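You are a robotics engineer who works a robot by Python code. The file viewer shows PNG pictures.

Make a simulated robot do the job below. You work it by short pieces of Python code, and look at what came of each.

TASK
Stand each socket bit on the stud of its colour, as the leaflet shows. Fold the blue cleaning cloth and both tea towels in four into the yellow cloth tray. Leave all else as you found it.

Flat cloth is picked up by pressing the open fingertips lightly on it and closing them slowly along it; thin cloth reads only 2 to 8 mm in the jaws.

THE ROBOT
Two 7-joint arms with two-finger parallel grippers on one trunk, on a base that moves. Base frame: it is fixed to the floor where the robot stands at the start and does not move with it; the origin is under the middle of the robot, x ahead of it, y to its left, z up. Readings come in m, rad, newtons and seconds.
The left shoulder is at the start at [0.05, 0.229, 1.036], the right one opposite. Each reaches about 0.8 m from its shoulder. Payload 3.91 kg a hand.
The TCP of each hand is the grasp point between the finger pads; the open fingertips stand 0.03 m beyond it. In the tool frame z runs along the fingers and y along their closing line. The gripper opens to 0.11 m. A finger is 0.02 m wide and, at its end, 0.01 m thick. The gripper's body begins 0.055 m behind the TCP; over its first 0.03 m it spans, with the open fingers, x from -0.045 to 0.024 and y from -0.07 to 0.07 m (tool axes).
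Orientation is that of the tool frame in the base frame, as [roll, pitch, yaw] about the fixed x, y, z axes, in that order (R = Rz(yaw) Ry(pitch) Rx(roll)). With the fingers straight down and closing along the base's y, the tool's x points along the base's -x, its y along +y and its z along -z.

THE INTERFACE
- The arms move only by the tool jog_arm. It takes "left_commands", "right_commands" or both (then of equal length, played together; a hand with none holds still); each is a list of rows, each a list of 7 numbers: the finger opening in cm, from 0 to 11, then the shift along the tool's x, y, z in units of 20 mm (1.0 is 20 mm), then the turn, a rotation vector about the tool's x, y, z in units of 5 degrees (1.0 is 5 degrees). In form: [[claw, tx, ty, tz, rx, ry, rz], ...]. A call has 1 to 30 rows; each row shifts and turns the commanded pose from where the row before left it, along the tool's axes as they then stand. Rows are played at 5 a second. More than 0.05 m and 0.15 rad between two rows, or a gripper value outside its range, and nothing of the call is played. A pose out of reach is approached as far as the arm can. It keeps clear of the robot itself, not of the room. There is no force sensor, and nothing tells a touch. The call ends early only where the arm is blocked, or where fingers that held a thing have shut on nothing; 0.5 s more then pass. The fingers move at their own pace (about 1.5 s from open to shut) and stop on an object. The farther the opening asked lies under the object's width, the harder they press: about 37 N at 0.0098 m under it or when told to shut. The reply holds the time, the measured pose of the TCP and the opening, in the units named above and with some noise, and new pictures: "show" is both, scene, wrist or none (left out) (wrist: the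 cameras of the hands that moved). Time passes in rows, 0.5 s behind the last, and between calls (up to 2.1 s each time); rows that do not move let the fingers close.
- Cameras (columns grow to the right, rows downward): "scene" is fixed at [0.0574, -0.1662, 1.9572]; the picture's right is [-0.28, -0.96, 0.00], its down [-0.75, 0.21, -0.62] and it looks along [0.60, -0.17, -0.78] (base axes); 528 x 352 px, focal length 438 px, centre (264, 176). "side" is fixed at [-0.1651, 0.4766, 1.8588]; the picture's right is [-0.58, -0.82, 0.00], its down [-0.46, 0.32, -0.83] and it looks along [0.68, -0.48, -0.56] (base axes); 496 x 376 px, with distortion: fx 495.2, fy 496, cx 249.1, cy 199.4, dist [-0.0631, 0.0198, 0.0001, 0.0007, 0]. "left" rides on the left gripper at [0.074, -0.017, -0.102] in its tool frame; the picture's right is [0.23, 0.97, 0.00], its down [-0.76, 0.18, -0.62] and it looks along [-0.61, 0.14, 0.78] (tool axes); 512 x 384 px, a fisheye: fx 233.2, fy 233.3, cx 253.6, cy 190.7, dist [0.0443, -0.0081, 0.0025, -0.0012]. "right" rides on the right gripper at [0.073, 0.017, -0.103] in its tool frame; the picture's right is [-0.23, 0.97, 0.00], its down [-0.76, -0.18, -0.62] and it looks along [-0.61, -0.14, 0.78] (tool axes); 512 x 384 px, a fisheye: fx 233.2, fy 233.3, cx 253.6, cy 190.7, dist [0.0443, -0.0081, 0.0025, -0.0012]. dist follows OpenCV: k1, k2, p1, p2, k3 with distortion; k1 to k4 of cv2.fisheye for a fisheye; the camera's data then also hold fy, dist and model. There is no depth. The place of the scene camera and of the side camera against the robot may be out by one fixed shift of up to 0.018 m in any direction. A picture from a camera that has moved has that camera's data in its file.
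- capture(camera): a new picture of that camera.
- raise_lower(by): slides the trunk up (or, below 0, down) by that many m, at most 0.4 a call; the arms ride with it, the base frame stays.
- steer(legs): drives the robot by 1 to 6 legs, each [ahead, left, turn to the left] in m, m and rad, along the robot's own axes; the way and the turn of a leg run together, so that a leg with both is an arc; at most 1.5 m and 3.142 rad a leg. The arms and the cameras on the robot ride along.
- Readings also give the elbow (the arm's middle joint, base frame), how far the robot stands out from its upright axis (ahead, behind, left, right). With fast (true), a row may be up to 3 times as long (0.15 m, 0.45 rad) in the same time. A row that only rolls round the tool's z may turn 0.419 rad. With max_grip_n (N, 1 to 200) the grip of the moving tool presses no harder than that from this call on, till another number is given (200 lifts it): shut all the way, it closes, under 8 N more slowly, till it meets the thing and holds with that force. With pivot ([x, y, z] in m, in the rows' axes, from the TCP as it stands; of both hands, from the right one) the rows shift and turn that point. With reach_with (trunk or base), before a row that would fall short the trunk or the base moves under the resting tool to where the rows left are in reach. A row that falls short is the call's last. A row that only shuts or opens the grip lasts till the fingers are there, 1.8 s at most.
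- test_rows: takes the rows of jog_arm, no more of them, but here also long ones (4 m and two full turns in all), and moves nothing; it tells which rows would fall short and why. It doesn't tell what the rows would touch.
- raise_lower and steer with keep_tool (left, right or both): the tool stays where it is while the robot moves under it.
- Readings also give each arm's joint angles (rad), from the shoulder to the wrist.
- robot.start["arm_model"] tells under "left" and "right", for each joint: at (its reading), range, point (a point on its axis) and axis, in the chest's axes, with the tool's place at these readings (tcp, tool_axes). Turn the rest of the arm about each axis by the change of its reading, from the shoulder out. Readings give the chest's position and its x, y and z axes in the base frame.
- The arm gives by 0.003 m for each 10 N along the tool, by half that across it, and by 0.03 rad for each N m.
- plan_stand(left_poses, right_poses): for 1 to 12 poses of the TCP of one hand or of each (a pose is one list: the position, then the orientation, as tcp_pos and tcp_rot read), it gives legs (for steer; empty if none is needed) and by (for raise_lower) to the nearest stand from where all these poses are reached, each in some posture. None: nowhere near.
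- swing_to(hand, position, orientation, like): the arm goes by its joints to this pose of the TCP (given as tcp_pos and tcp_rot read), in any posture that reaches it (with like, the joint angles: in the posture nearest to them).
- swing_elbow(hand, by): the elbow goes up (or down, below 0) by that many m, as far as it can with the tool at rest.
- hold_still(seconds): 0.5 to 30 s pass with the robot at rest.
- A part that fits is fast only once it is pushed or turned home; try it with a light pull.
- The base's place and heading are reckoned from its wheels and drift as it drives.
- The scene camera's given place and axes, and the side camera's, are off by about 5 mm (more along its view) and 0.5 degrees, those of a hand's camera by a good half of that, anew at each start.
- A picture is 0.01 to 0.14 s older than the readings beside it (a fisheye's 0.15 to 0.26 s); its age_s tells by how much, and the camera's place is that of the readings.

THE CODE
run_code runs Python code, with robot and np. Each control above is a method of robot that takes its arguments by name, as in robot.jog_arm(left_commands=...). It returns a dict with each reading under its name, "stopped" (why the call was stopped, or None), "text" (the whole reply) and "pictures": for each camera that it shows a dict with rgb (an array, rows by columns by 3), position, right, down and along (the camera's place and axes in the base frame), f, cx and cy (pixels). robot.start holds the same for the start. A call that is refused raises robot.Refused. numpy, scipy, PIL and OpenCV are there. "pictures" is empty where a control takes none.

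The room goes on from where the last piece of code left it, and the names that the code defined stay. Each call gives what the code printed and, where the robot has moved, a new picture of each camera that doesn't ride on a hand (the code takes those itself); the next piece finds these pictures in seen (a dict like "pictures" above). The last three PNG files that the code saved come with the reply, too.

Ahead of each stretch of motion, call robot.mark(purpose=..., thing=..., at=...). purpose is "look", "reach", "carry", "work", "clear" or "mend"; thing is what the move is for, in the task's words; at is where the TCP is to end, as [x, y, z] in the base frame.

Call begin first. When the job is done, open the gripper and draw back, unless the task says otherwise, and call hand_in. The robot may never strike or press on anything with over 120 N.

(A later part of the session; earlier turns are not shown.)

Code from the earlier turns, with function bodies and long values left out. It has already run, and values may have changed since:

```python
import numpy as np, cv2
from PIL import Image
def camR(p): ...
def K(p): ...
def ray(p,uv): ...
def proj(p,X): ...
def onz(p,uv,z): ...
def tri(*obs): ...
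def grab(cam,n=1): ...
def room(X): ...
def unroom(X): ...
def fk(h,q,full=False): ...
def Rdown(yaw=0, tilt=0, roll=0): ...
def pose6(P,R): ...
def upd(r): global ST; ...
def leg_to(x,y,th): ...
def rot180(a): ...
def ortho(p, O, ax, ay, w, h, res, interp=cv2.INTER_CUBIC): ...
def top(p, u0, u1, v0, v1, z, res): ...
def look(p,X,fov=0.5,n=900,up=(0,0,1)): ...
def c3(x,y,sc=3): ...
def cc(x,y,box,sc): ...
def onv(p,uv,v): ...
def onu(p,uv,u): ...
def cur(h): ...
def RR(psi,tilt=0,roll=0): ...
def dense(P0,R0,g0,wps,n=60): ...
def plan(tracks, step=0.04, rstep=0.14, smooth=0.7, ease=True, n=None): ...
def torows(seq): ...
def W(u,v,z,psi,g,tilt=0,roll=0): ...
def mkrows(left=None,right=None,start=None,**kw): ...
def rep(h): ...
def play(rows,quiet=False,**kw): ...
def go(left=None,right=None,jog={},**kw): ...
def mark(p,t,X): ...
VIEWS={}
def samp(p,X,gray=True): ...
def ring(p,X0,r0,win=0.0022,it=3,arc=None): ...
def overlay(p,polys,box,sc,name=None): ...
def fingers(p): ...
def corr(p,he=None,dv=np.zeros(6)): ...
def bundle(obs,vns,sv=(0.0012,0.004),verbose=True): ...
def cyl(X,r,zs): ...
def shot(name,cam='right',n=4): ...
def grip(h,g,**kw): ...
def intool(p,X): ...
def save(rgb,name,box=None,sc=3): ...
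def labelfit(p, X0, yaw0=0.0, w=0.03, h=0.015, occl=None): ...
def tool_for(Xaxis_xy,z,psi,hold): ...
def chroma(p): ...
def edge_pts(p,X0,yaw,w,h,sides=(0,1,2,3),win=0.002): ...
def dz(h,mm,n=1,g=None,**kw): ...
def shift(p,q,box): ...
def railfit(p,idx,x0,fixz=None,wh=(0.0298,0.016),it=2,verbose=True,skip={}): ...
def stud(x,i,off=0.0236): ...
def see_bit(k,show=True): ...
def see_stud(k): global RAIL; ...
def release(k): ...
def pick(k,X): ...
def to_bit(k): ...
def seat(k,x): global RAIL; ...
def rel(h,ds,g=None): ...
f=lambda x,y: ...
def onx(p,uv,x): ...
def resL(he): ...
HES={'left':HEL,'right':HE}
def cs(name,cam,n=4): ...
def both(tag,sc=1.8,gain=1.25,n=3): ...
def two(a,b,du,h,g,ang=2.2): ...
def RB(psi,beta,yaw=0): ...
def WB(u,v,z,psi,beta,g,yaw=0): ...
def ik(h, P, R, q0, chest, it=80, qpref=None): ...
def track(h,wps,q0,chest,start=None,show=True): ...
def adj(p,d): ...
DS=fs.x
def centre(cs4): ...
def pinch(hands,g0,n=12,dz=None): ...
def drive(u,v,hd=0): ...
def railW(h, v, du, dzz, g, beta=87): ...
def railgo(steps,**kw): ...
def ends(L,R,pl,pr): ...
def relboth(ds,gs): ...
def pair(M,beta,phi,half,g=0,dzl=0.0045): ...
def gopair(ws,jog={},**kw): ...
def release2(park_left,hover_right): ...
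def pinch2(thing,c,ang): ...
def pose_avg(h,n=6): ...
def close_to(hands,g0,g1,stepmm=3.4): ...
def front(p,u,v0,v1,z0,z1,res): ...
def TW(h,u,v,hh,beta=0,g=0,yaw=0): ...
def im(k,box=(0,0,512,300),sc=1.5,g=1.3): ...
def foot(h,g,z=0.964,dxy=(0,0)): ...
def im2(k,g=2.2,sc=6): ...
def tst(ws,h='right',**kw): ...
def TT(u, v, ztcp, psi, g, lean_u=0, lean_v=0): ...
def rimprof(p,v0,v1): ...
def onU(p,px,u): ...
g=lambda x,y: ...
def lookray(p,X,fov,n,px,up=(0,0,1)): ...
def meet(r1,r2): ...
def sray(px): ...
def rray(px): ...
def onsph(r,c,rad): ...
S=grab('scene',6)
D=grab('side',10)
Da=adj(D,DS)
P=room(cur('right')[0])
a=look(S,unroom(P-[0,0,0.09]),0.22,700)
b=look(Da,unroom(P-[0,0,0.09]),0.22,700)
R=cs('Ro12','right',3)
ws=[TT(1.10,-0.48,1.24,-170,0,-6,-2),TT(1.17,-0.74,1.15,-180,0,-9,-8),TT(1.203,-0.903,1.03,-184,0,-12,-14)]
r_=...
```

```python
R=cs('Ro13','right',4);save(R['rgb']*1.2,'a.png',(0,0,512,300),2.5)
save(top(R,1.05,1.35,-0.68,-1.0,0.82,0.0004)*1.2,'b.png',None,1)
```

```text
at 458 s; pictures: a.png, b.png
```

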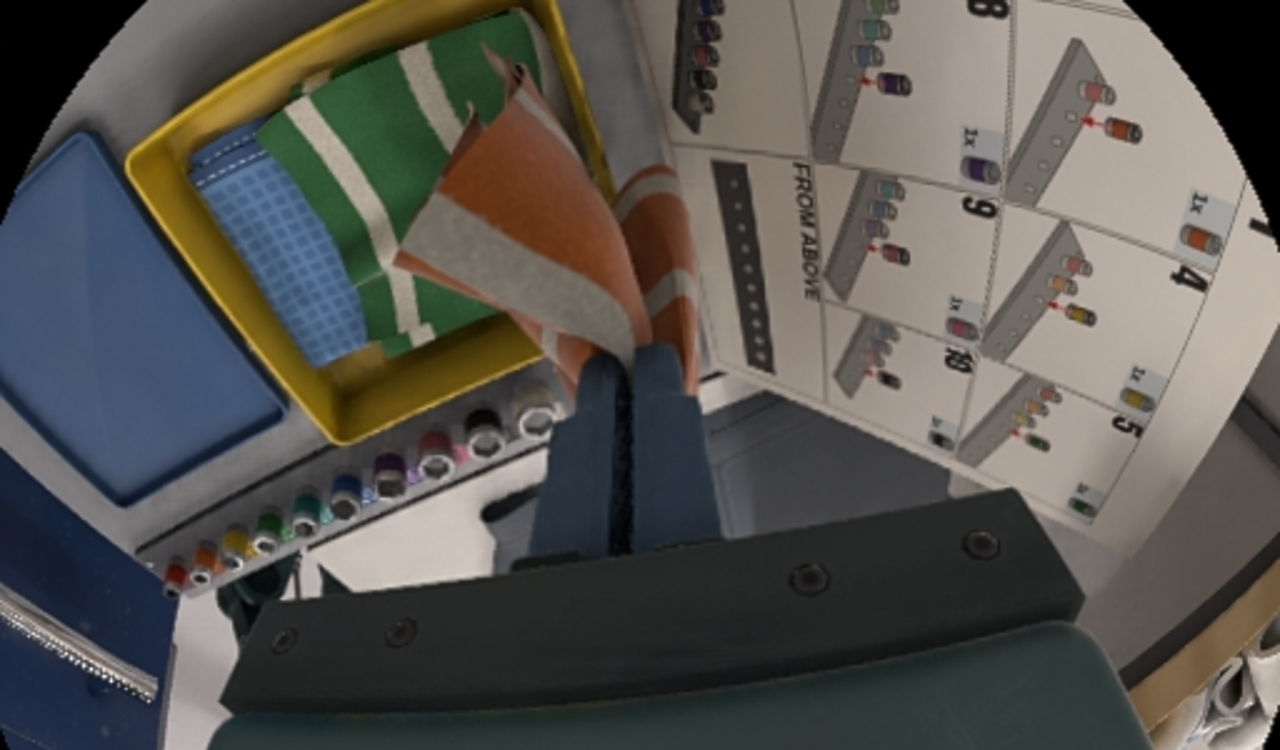

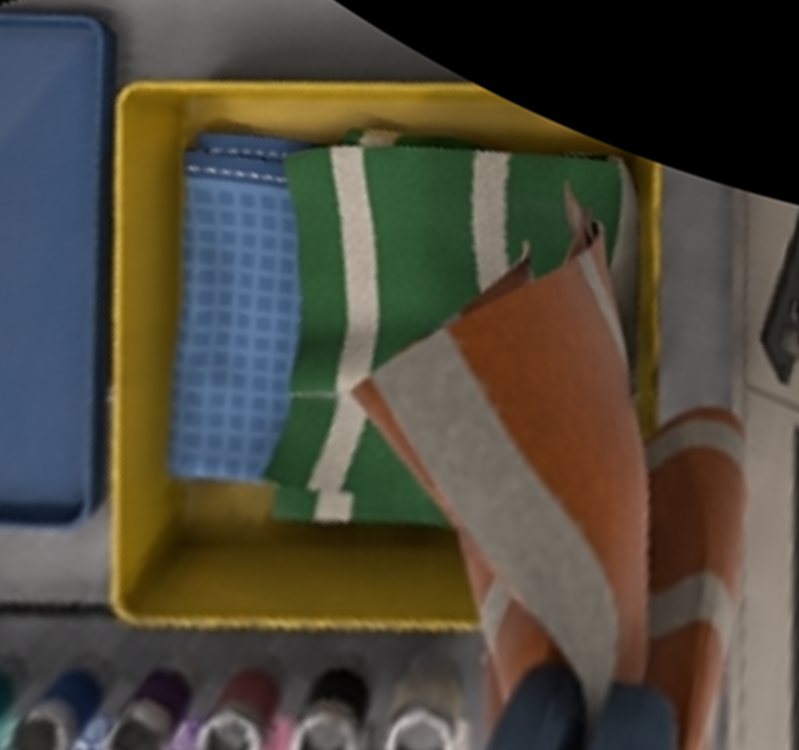

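```python
ws=[TT(1.205,-0.906,0.975,-184,0,-11,-15),TT(1.206,-0.88,0.961,-184,0,-10,-15),TT(1.207,-0.848,0.942,-183,0,-9,-15)]
print(tst(ws,step=0.014));go(right=ws,step=0.014)
R=cs('Ro14','right',3);save(R['rgb']*1.2,'a.png',(0,0,512,300),2.5)
save(top(R,1.05,1.35,-0.68,-1.0,0.82,0.0004)*1.2,'b.png',None,1)
```

```text
(10, 10, 'every row is in reach')
right [ 1.2115 -0.8391  0.9403] psi 175.5 tilt 7.91 roll 15.73 gap 0.0026 q [1.497, 1.185, -1.988, 0.96, -1.569, 1.333, 0.159] elb [ 0.96 -0.77  1.24] chest z 1.2537
at 462 s; pictures: scene, side, a.png, b.png
```

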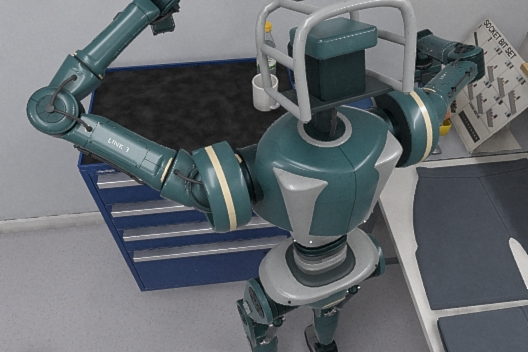

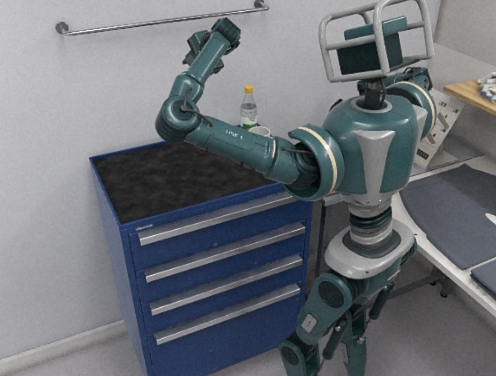

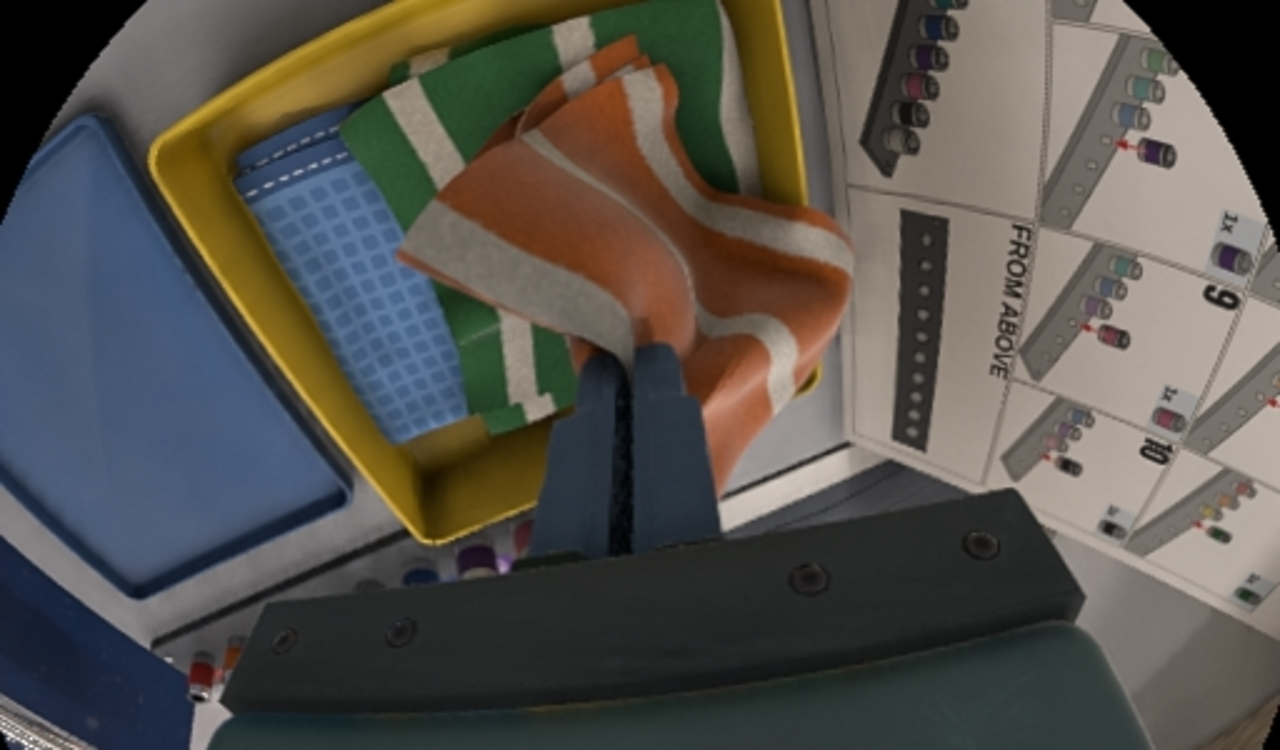

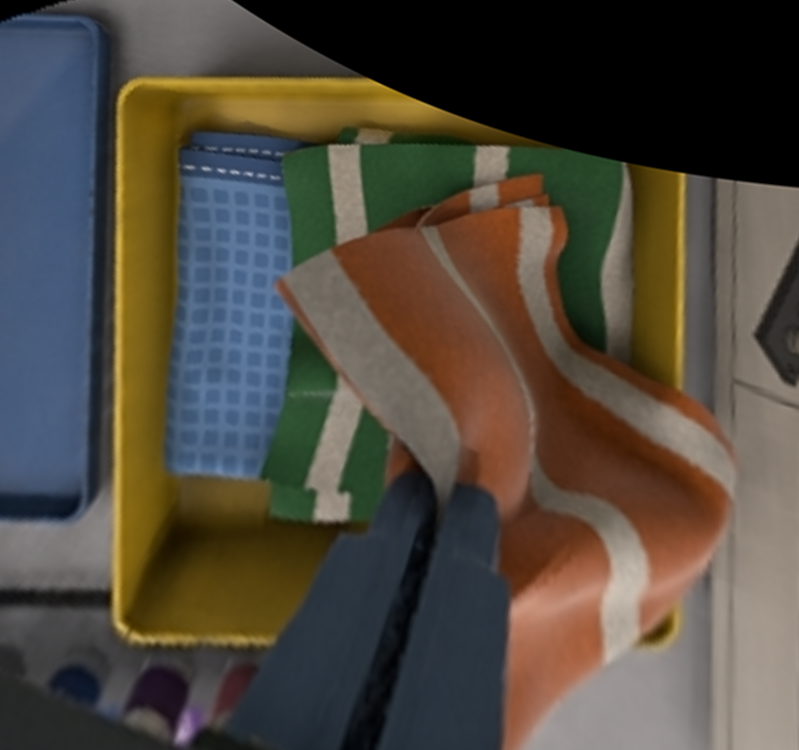

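```python
ws=[TT(1.209,-0.815,0.924,-183,0,-7,-15),TT(1.21,-0.79,0.895,-182,0,-5,-15),TT(1.21,-0.779,0.872,-182,0,-3,-15)]
print(tst(ws,step=0.014));go(right=ws,step=0.014)
R=cs('Ro15','right',3);save(R['rgb']*1.2,'a.png',(0,0,512,300),2.5)
save(top(R,1.05,1.35,-0.68,-1.0,0.825,0.0004)*1.2,'b.png',None,1)
```

```text
(9, 9, 'every row is in reach')
right [ 1.2103 -0.7707  0.8711] psi 177.5 tilt 2.58 roll 15.10 gap 0.0026 q [1.37, 1.133, -1.995, 1.131, -1.639, 1.122, 0.415] elb [ 0.97 -0.76  1.22] chest z 1.2537
at 464 s; pictures: scene, side, a.png, b.png
```

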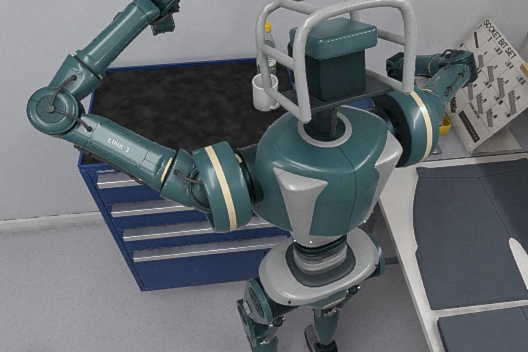

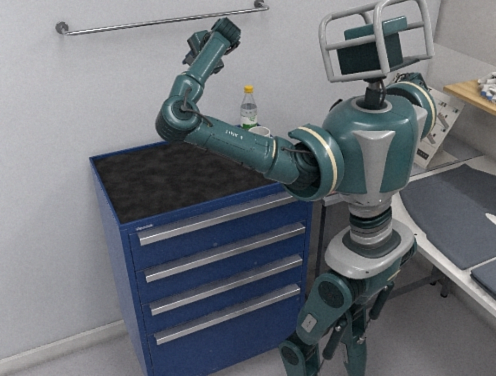

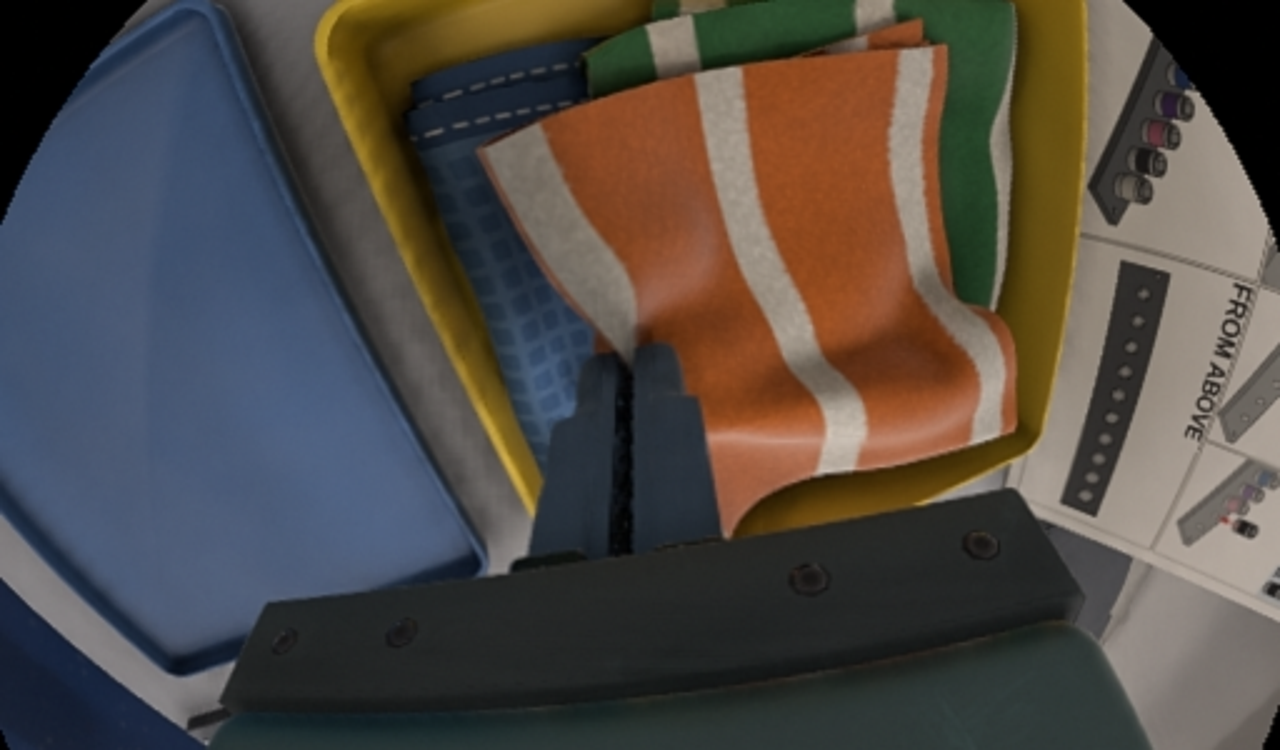

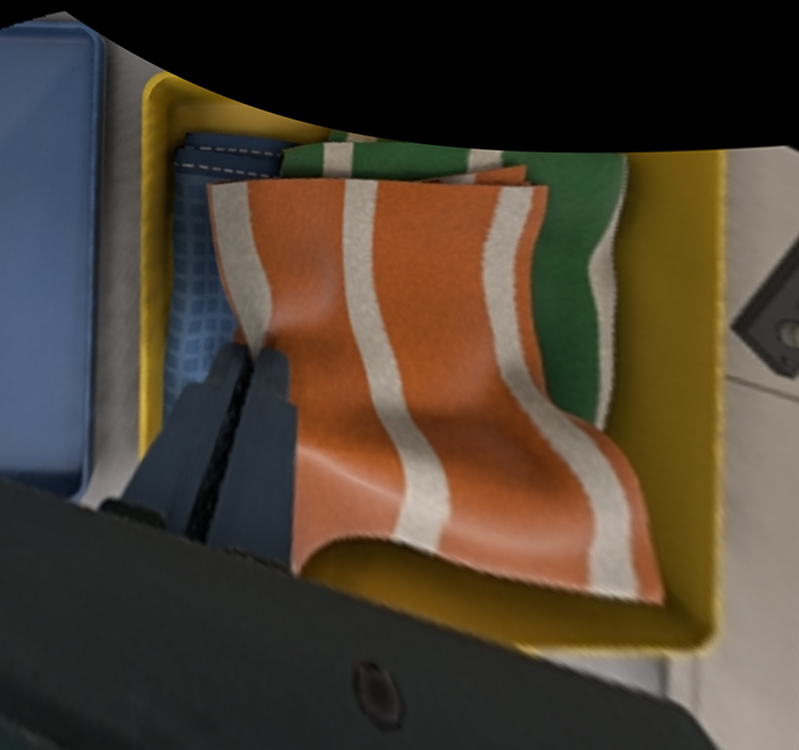

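```python
ws=[TT(1.213,-0.777,0.857,-182,0,0,-14)]
r1=mkrows(right=ws,step=0.009)
ws2=[TT(1.213,-0.779,0.857,-182,0.014,0,-13),TT(1.213,-0.779,0.862,-182,0.021,0,-12),TT(1.213,-0.773,0.880,-182,0.022,0,-10),TT(1.21,-0.772,0.905,-182,0.024,0,-6)]
r2=mkrows(right=ws2,start={'right':ws[-1]},step=0.009,smooth=0.3)
r3=mkrows(right=[TT(1.2,-0.80,0.945,-182,0.04,0,0)],start={'right':ws2[-1]},step=0.02)
play(r1);mark('clear','orange tea towel',[1.2,-0.80,0.945])
play({'right_commands':r2['right_commands']+r3['right_commands']})
R=cs('Ro16','right',3);save(R['rgb']*1.2,'a.png',(0,0,512,300),2.5)
save(top(R,1.05,1.35,-0.68,-1.0,0.825,0.0004)*1.2,'b.png',None,1)
```

```text
right [ 1.2125 -0.768   0.8571] psi 178.1 tilt -0.29 roll 13.78 gap 0.0026 q [1.335, 1.136, -1.99, 1.14, -1.648, 1.038, 0.435] elb [ 0.97 -0.77  1.21] chest z 1.2537
right [ 1.1991 -0.7988  0.9451] psi 178.2 tilt 0.11 roll -0.15 gap 0.0401 q [1.463, 1.37, -1.847, 1.204, -1.447, 1.208, 0.134] elb [ 0.92 -0.81  1.24] chest z 1.2537
at 468 s; pictures: scene, side, a.png, b.png
```

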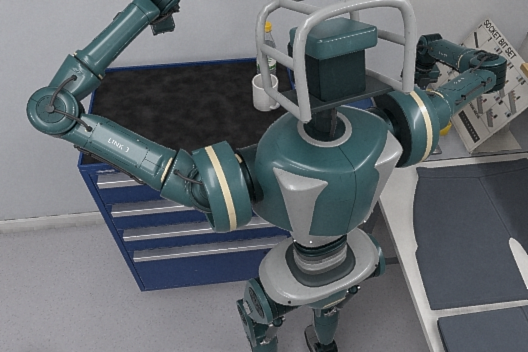

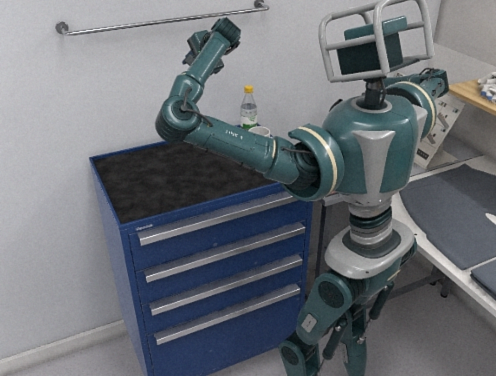

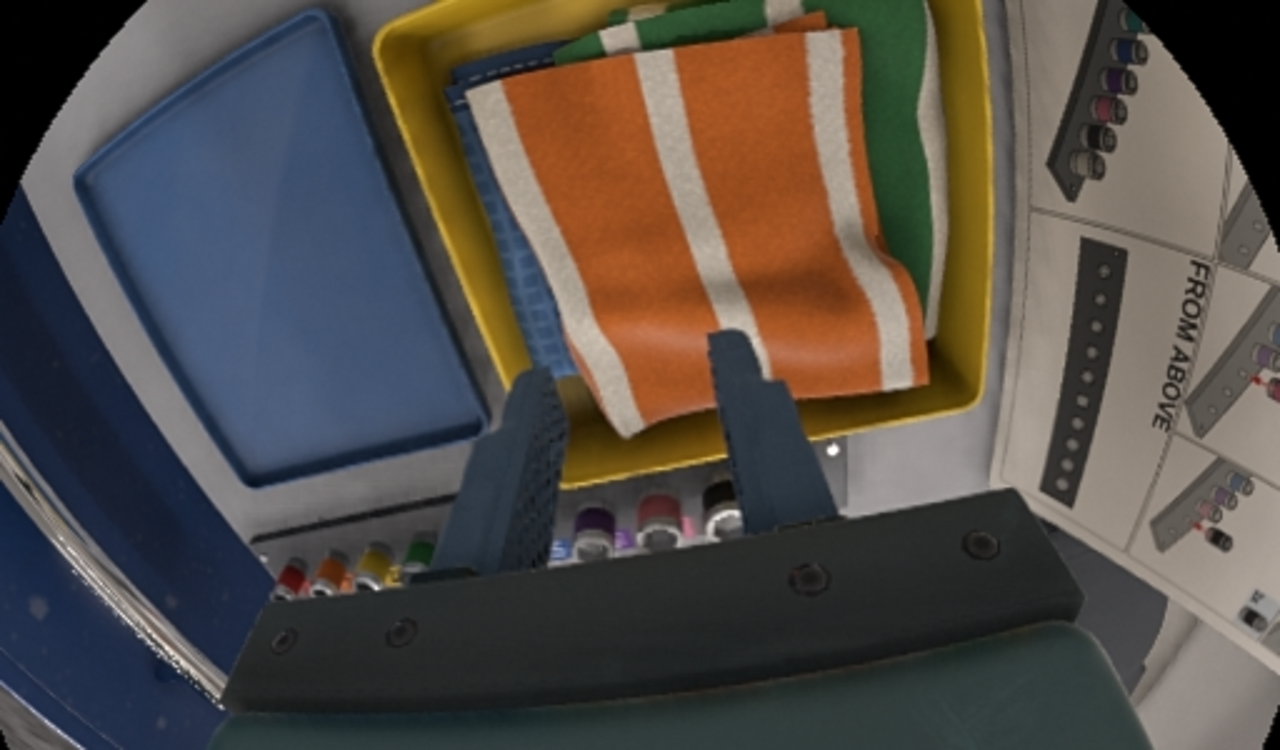

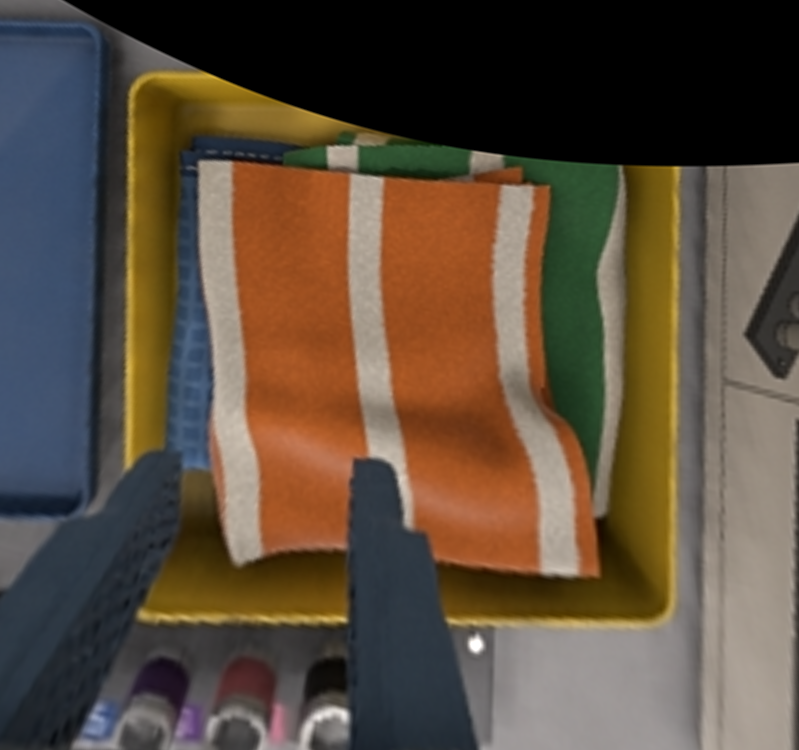

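```python
from scipy.ndimage import gaussian_filter
def sweep(pa,pb,u0,u1,v0,v1,zs,res=0.001,sg=5,shift=(0,0)):
    best=None;cs_=[]
    for z in zs:
        a=top(pa,u0,u1,v0,v1,z,res).astype(float);b=top(pb,u0+shift[0],u1+shift[0],v0+shift[1],v1+shift[1],z,res).astype(float)
        fa=lambda t:(t[...,2]+t[...,0]*0.5)/(t[...,1]+8)
        A,B=fa(a),fa(b);A=A-gaussian_filter(A,8);B=B-gaussian_filter(B,8)
        cs_.append(gaussian_filter(A*B,sg)/np.sqrt(gaussian_filter(A*A,sg)*gaussian_filter(B*B,sg)+1e-6))
    cs_=np.array(cs_);return np.array(zs)[cs_.argmax(0)],cs_.max(0)
V=lambda k:corr(VIEWS[k],HES['right'])
for ka,kb in(('Rx42','Ro13'),('Ro12','Ro13'),('Ro12','Rx42')):
    Z,C=sweep(V(ka),V(kb),1.12,1.31,-0.76,-0.94,np.arange(0.80,0.86,0.001))
    print(ka,kb)
    for v in(-0.82,-0.878):
        j=int((-0.76-v)/0.001);print(v,[(round(1.31-i*0.001,2),round(Z[i,j],3),round(C[i,j],1)) for i in range(30,175,15)].__repr__().replace('np.float64',''))
save(look(V('Ro12'),unroom([1.21,-0.85,0.82]),0.36,900)*1.3,'a.png',None,1)
```

```text
Rx42 Ro13
-0.82 [(1.28, (0.815), (1.0)), (1.27, (0.816), (1.0)), (1.25, (0.816), (1.0)), (1.24, (0.817), (1.0)), (1.22, (0.819), (1.0)), (1.21, (0.852), (0.9)), (1.19, (0.816), (0.8)), (1.18, (0.814), (0.7)), (1.16, (0.8), (0.9)), (1.15, (0.813), (0.9))]
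-0.878 [(1.28, (0.817), (0.9)), (1.27, (0.827), (1.0)), (1.25, (0.819), (1.0)), (1.24, (0.809), (0.8)), (1.22, (0.803), (0.2)), (1.21, (0.859), (0.2)), (1.19, (0.855), (0.6)), (1.18, (0.817), (0.6)), (1.16, (0.852), (0.6)), (1.15, (0.839), (0.7))]
Ro12 Ro13
-0.82 [(1.28, (0.814), (0.8)), (1.27, (0.81), (0.9)), (1.25, (0.808), (0.9)), (1.24, (0.807), (0.9)), (1.22, (0.807), (0.9)), (1.21, (0.82), (0.6)), (1.19, (0.815), (0.6)), (1.18, (0.811), (0.8)), (1.16, (0.815), (0.6)), (1.15, (0.82), (0.9))]
-0.878 [(1.28, (0.859), (0.3)), (1.27, (0.818), (0.7)), (1.25, (0.812), (0.8)), (1.24, (0.808), (0.8)), (1.22, (0.812), (0.5)), (1.21, (0.837), (0.5)), (1.19, (0.859), (0.7)), (1.18, (0.816), (0.6)), (1.16, (0.808), (0.6)), (1.15, (0.819), (0.7))]
Ro12 Rx42
-0.82 [(1.28, (0.812), (0.8)), (1.27, (0.809), (0.9)), (1.25, (0.807), (0.9)), (1.24, (0.806), (0.9)), (1.22, (0.806), (0.9)), (1.21, (0.819), (0.6)), (1.19, (0.813), (0.6)), (1.18, (0.808), (0.9)), (1.16, (0.859), (0.6)), (1.15, (0.832), (0.7))]
-0.878 [(1.28, (0.8), (0.2)), (1.27, (0.816), (0.7)), (1.25, (0.811), (0.9)), (1.24, (0.807), (0.9)), (1.22, (0.808), (0.9)), (1.21, (0.859), (0.8)), (1.19, (0.82), (0.9)), (1.18, (0.817), (0.9)), (1.16, (0.816), (0.9)), (1.15, (0.817), (0.8))]
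at 468 s; pictures: a.png
```

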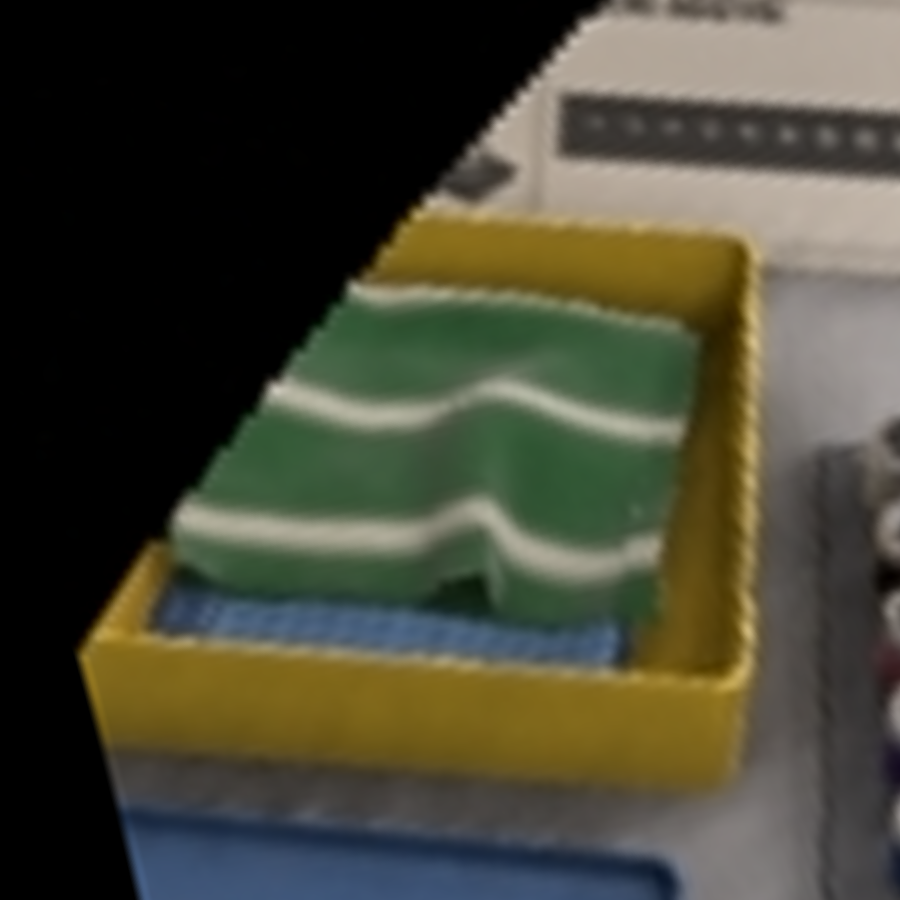

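```python
ws=[TT(1.12,-0.82,0.97,-181,0.07,30,0),TT(1.0,-0.83,0.95,-180,0.10,66,0)]
r_=tst(ws,step=0.035);print(r_)
if r_[2].startswith('every'):
    mark('clear','orange tea towel',[0.972,-0.83,0.932]);go(right=ws,step=0.035)
R=cs('Ro17','right',6);save(R['rgb']*1.2,'a.png',(0,0,512,300),2.5)
save(look(R,unroom([1.17,-0.84,0.825]),0.75,1100)*1.3,'b.png',None,1)
```

```text
(10, 10, 'every row is in reach')
right [ 0.9708 -0.8296  0.9322] psi -179.7 tilt -66.12 roll 0.32 gap 0.1001 q [1.674, 2.522, -2.459, 1.941, -2.264, -0.302, 0.18] elb [ 0.58 -0.79  1.21] chest z 1.2527
at 470 s; pictures: scene, side, a.png, b.png
```

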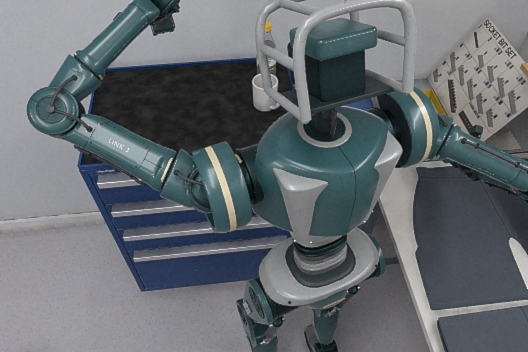

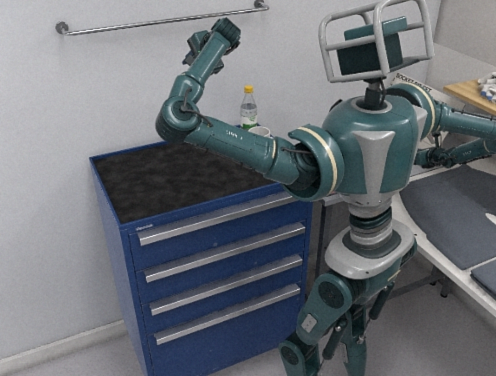

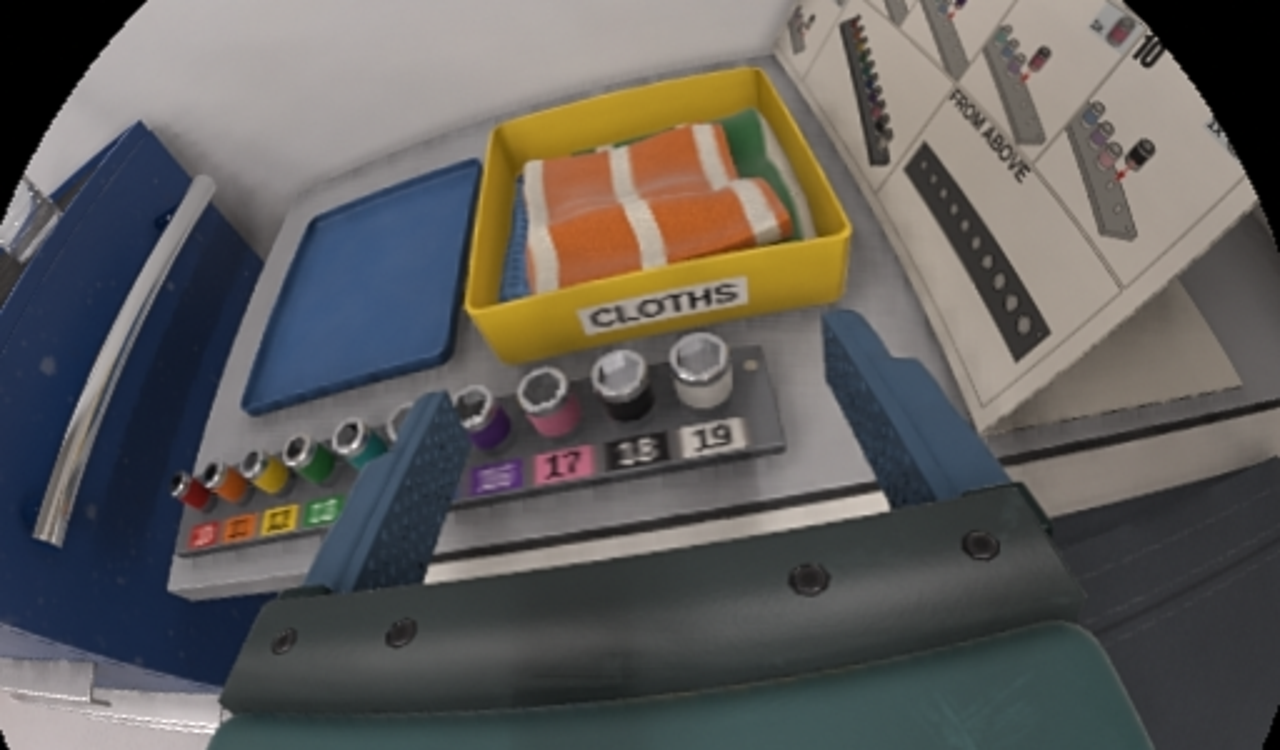

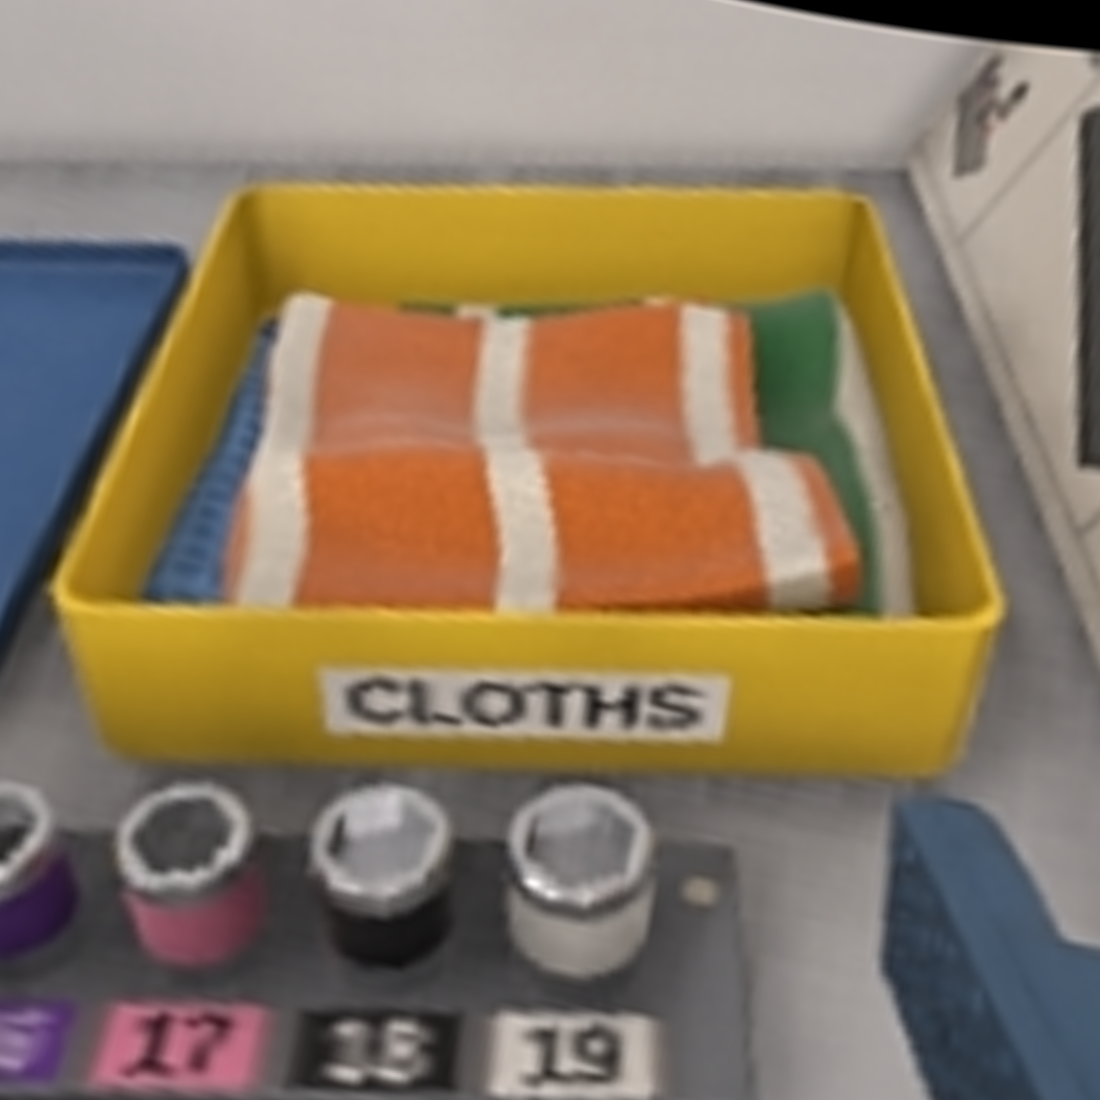

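```python
A=V('Ro16');B=V('Ro17')
def tr(a,b):
    X,e=meet((np.array(A['position']),ray(A,f(*a))),(np.array(B['position']),ray(B,f(*b))));return room(X).round(3),round(e,4)
for nm,a,b in(('near right',(928,385),(790,228)),('far right',(858,28),(722,124)),('far left',(466,92),(526,162)),('mid stripe far',(655,52),(619,148)),('crest right',(903,265),(763,179))):
    print(nm,tr(a,b))
Z,C=sweep(A,B,1.12,1.30,-0.75,-0.93,np.arange(0.805,0.865,0.001),sg=4)
for v in(-0.775,-0.83,-0.893):
    j=int((-0.75-v)/0.001);print(v,[(round(1.30-i*0.001,2),float(round(Z[i,j],3)),float(round(C[i,j],1))) for i in range(20,170,15)])
S=grab('scene',8);D=grab('side',8)
save(S['rgb']*1.1,'a.png',None,2.5);save(D['rgb']*1.1,'b.png',None,2.5)
save(look(B,unroom([1.05,-0.69,0.82]),1.25,1300)*1.3,'c.png',(0,350,1300,1000),1)
```

```text
near right (array([ 1.134, -0.908,  0.847]), np.float64(0.0035))
far right (array([ 1.275, -0.898,  0.83 ]), np.float64(0.0012))
far left (array([ 1.285, -0.76 ,  0.83 ]), np.float64(0.0026))
mid stripe far (array([ 1.279, -0.826,  0.826]), np.float64(0.0026))
crest right (array([ 1.187, -0.903,  0.841]), np.float64(0.0028))
-0.775 [(1.28, 0.829, 0.2), (1.27, 0.839, 0.5), (1.25, 0.846, 0.7), (1.24, 0.85, 0.6), (1.22, 0.853, 0.7), (1.21, 0.857, 0.8), (1.19, 0.858, 0.8), (1.18, 0.826, 0.3), (1.16, 0.822, 0.8), (1.15, 0.832, 0.6)]
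-0.83 [(1.28, 0.827, 0.8), (1.27, 0.828, 0.9), (1.25, 0.837, 0.6), (1.24, 0.842, 0.6), (1.22, 0.856, 0.6), (1.21, 0.863, 0.8), (1.19, 0.824, 0.8), (1.18, 0.827, 0.8), (1.16, 0.823, 0.3), (1.15, 0.838, 0.6)]
-0.893 [(1.28, 0.805, 0.5), (1.27, 0.833, 0.9), (1.25, 0.829, 1.0), (1.24, 0.829, 1.0), (1.22, 0.834, 1.0), (1.21, 0.847, 1.0), (1.19, 0.805, 0.8), (1.18, 0.844, 0.9), (1.16, 0.85, 0.9), (1.15, 0.846, 0.9)]
at 470 s; pictures: a.png, b.png, c.png
```

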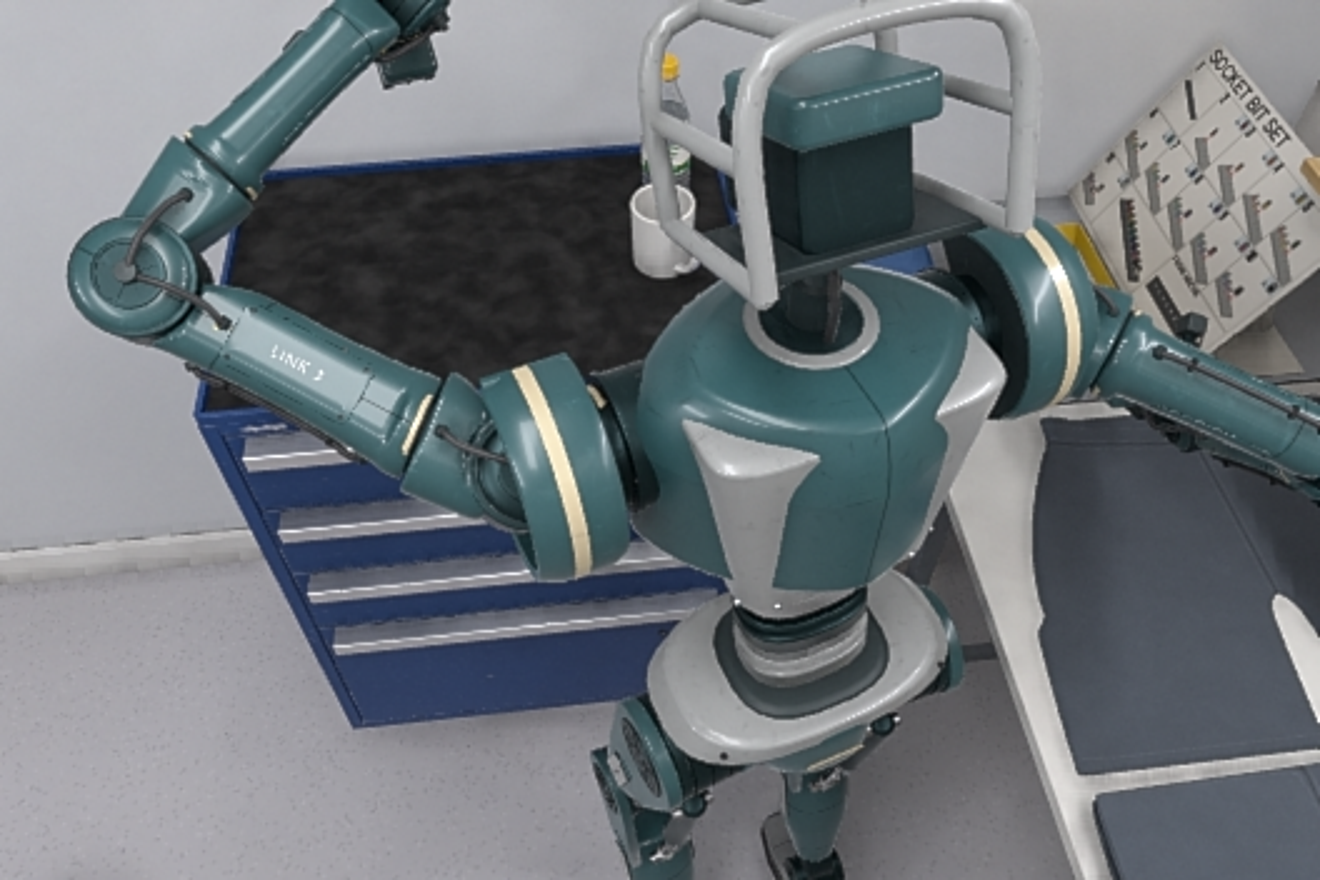

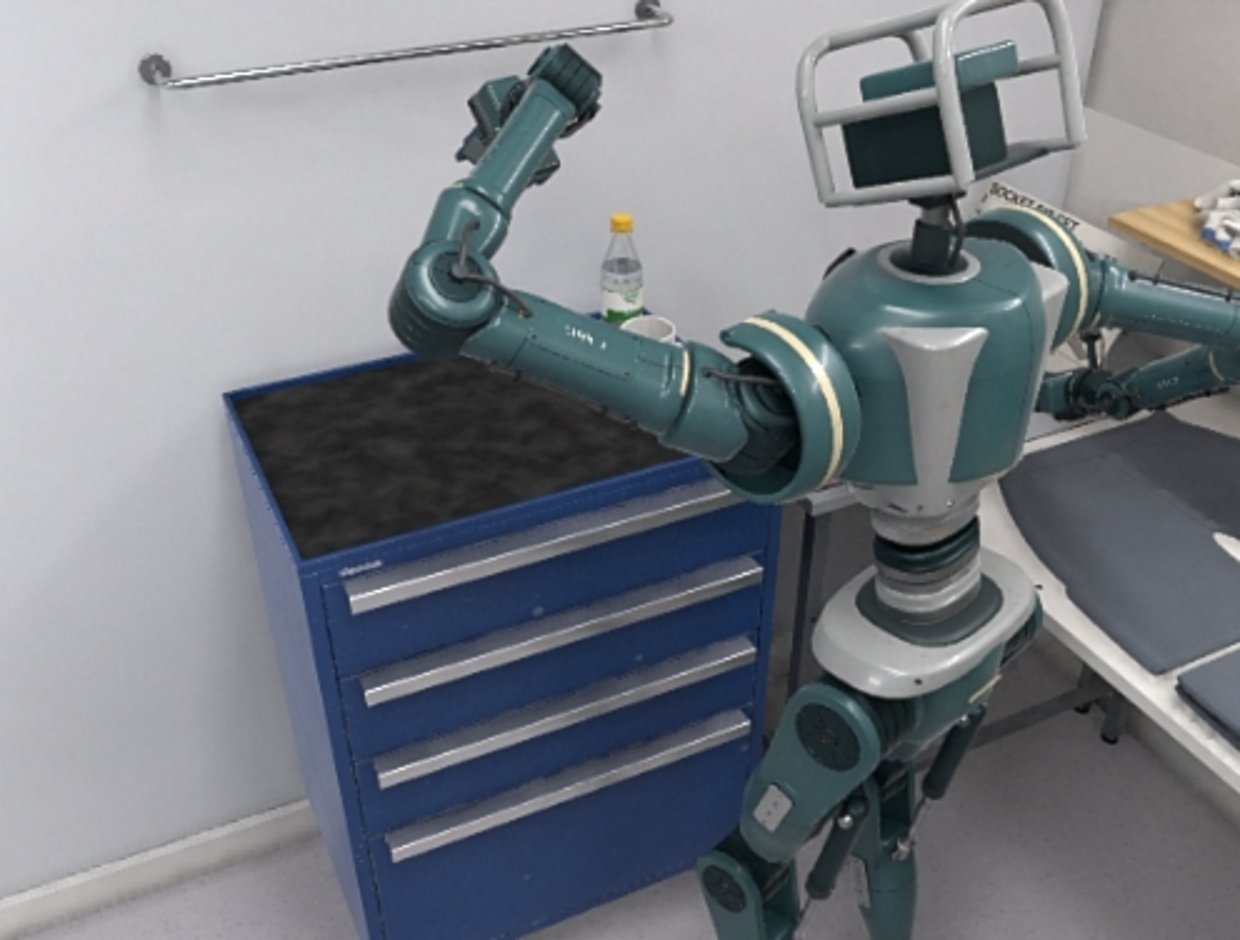

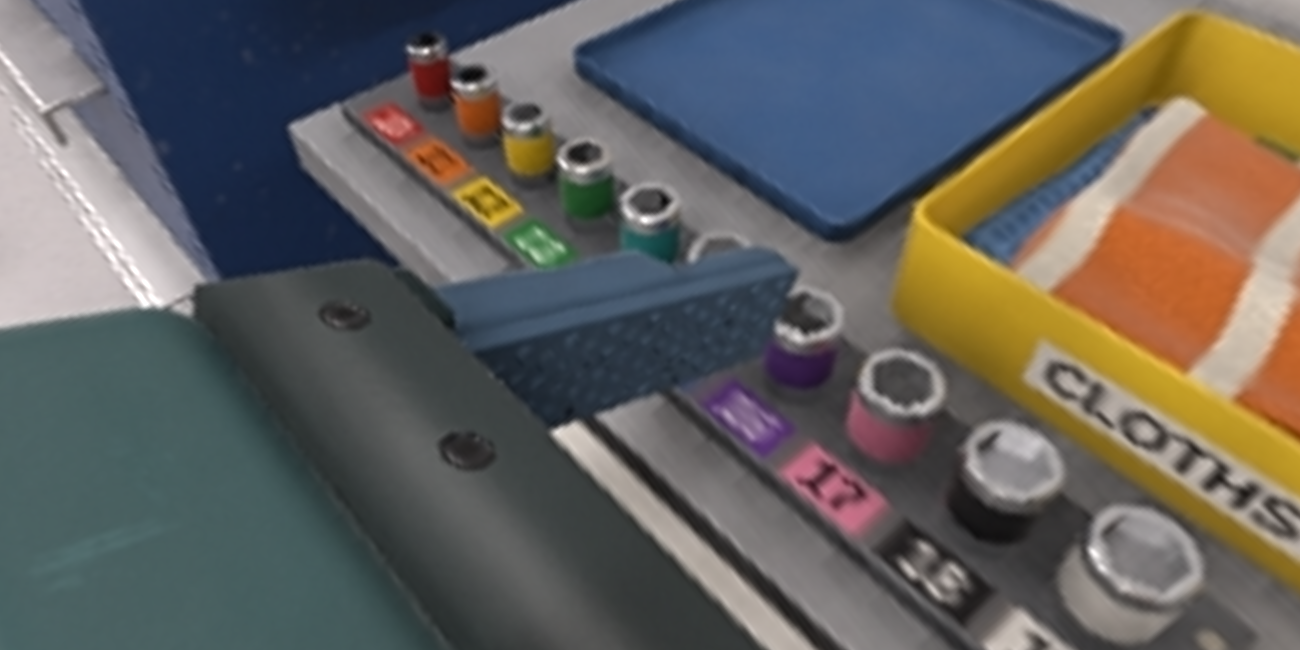

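```python
S0=robot.start['pictures']['scene']['rgb'].astype(float);D0=robot.start['pictures']['side']['rgb'].astype(float)
box=(230,0,528,200)
def cr(x,box,sc): 
    I=Image.fromarray(np.clip(x,0,255).astype(np.uint8)).crop(box);return np.array(I.resize((int(I.width*sc),int(I.height*sc)),Image.BICUBIC))
save(np.hstack([cr(S0,box,2.7),cr(S['rgb'],box,2.7)]),'a.png',None,1)
B=V('Ro17');B0=V('R16')
save(np.hstack([top(p,0.98,1.36,-0.66,-1.04,0.847,0.0005) for p in(B0,B)])*1.2,'b.png',None,1)
rep('left');rep('right')
```

```text
left [ 1.0587 -0.0049  1.3802] psi -73.5 tilt -0.11 roll 50.11 gap 0.0398 q [2.201, 0.85, -1.489, 1.888, -1.754, 1.524, 2.602] elb [0.73 0.16 1.38] chest z 1.2527
right [ 0.9715 -0.8302  0.932 ] psi -179.7 tilt -66.17 roll 0.28 gap 0.1001 q [1.674, 2.522, -2.459, 1.941, -2.264, -0.302, 0.18] elb [ 0.58 -0.79  1.21] chest z 1.2527
at 470 s; pictures: a.png, b.png
```

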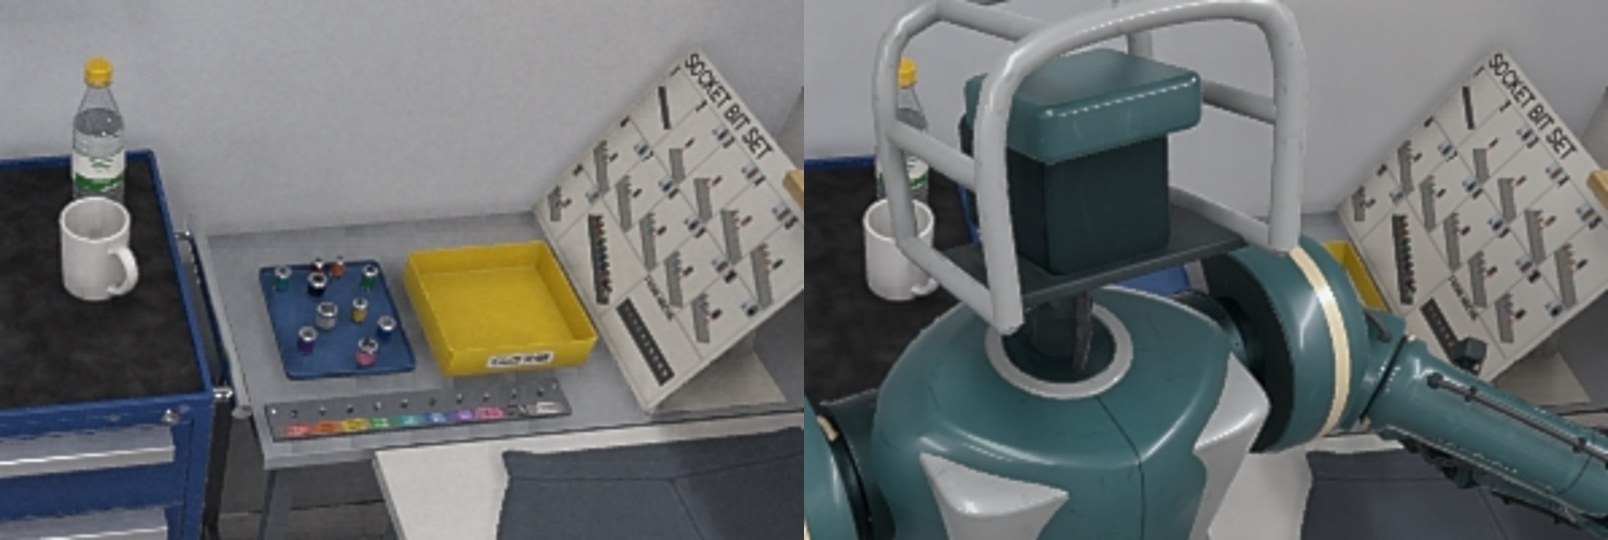

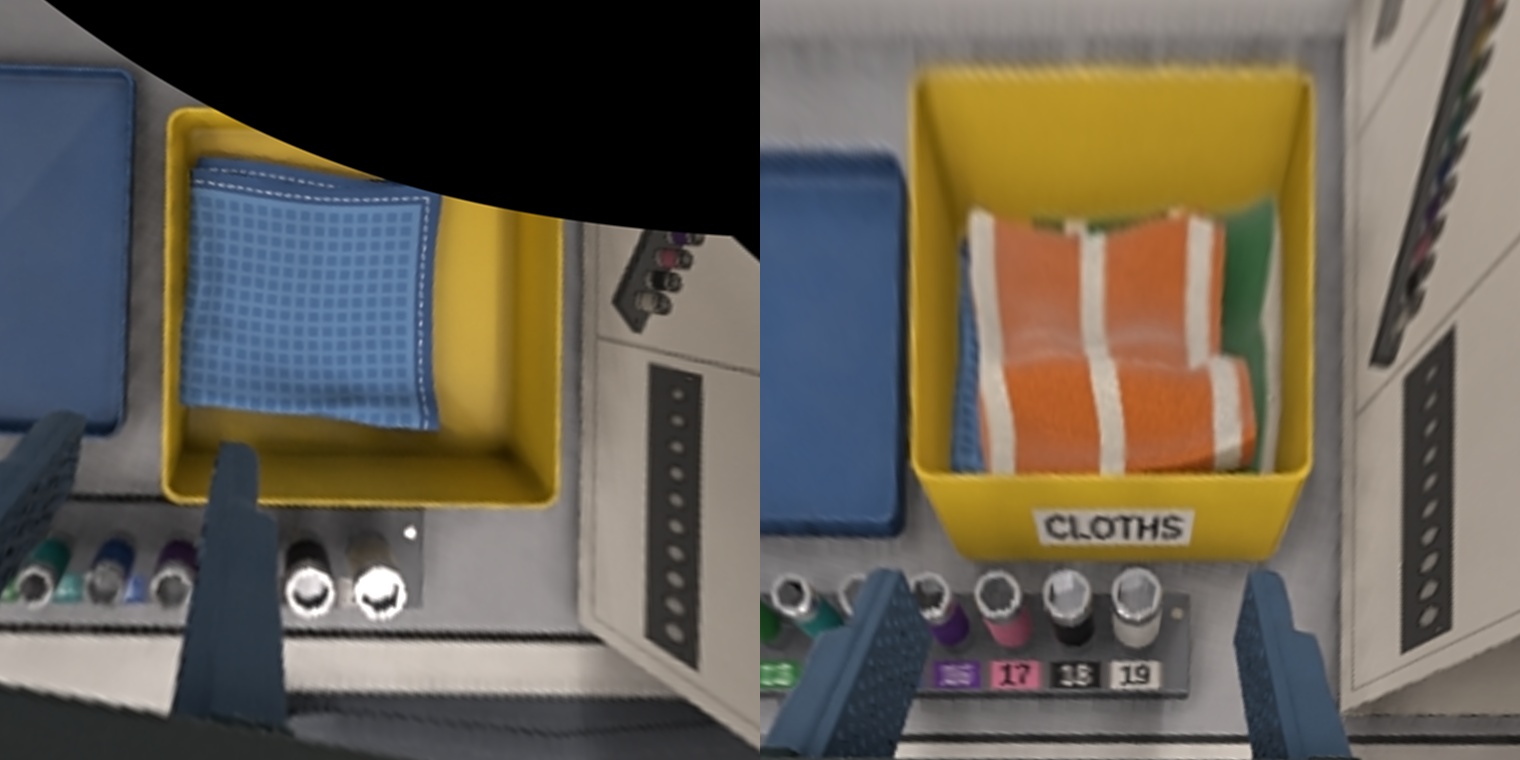

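Request:
hand_in()

```text
Handed in.
```

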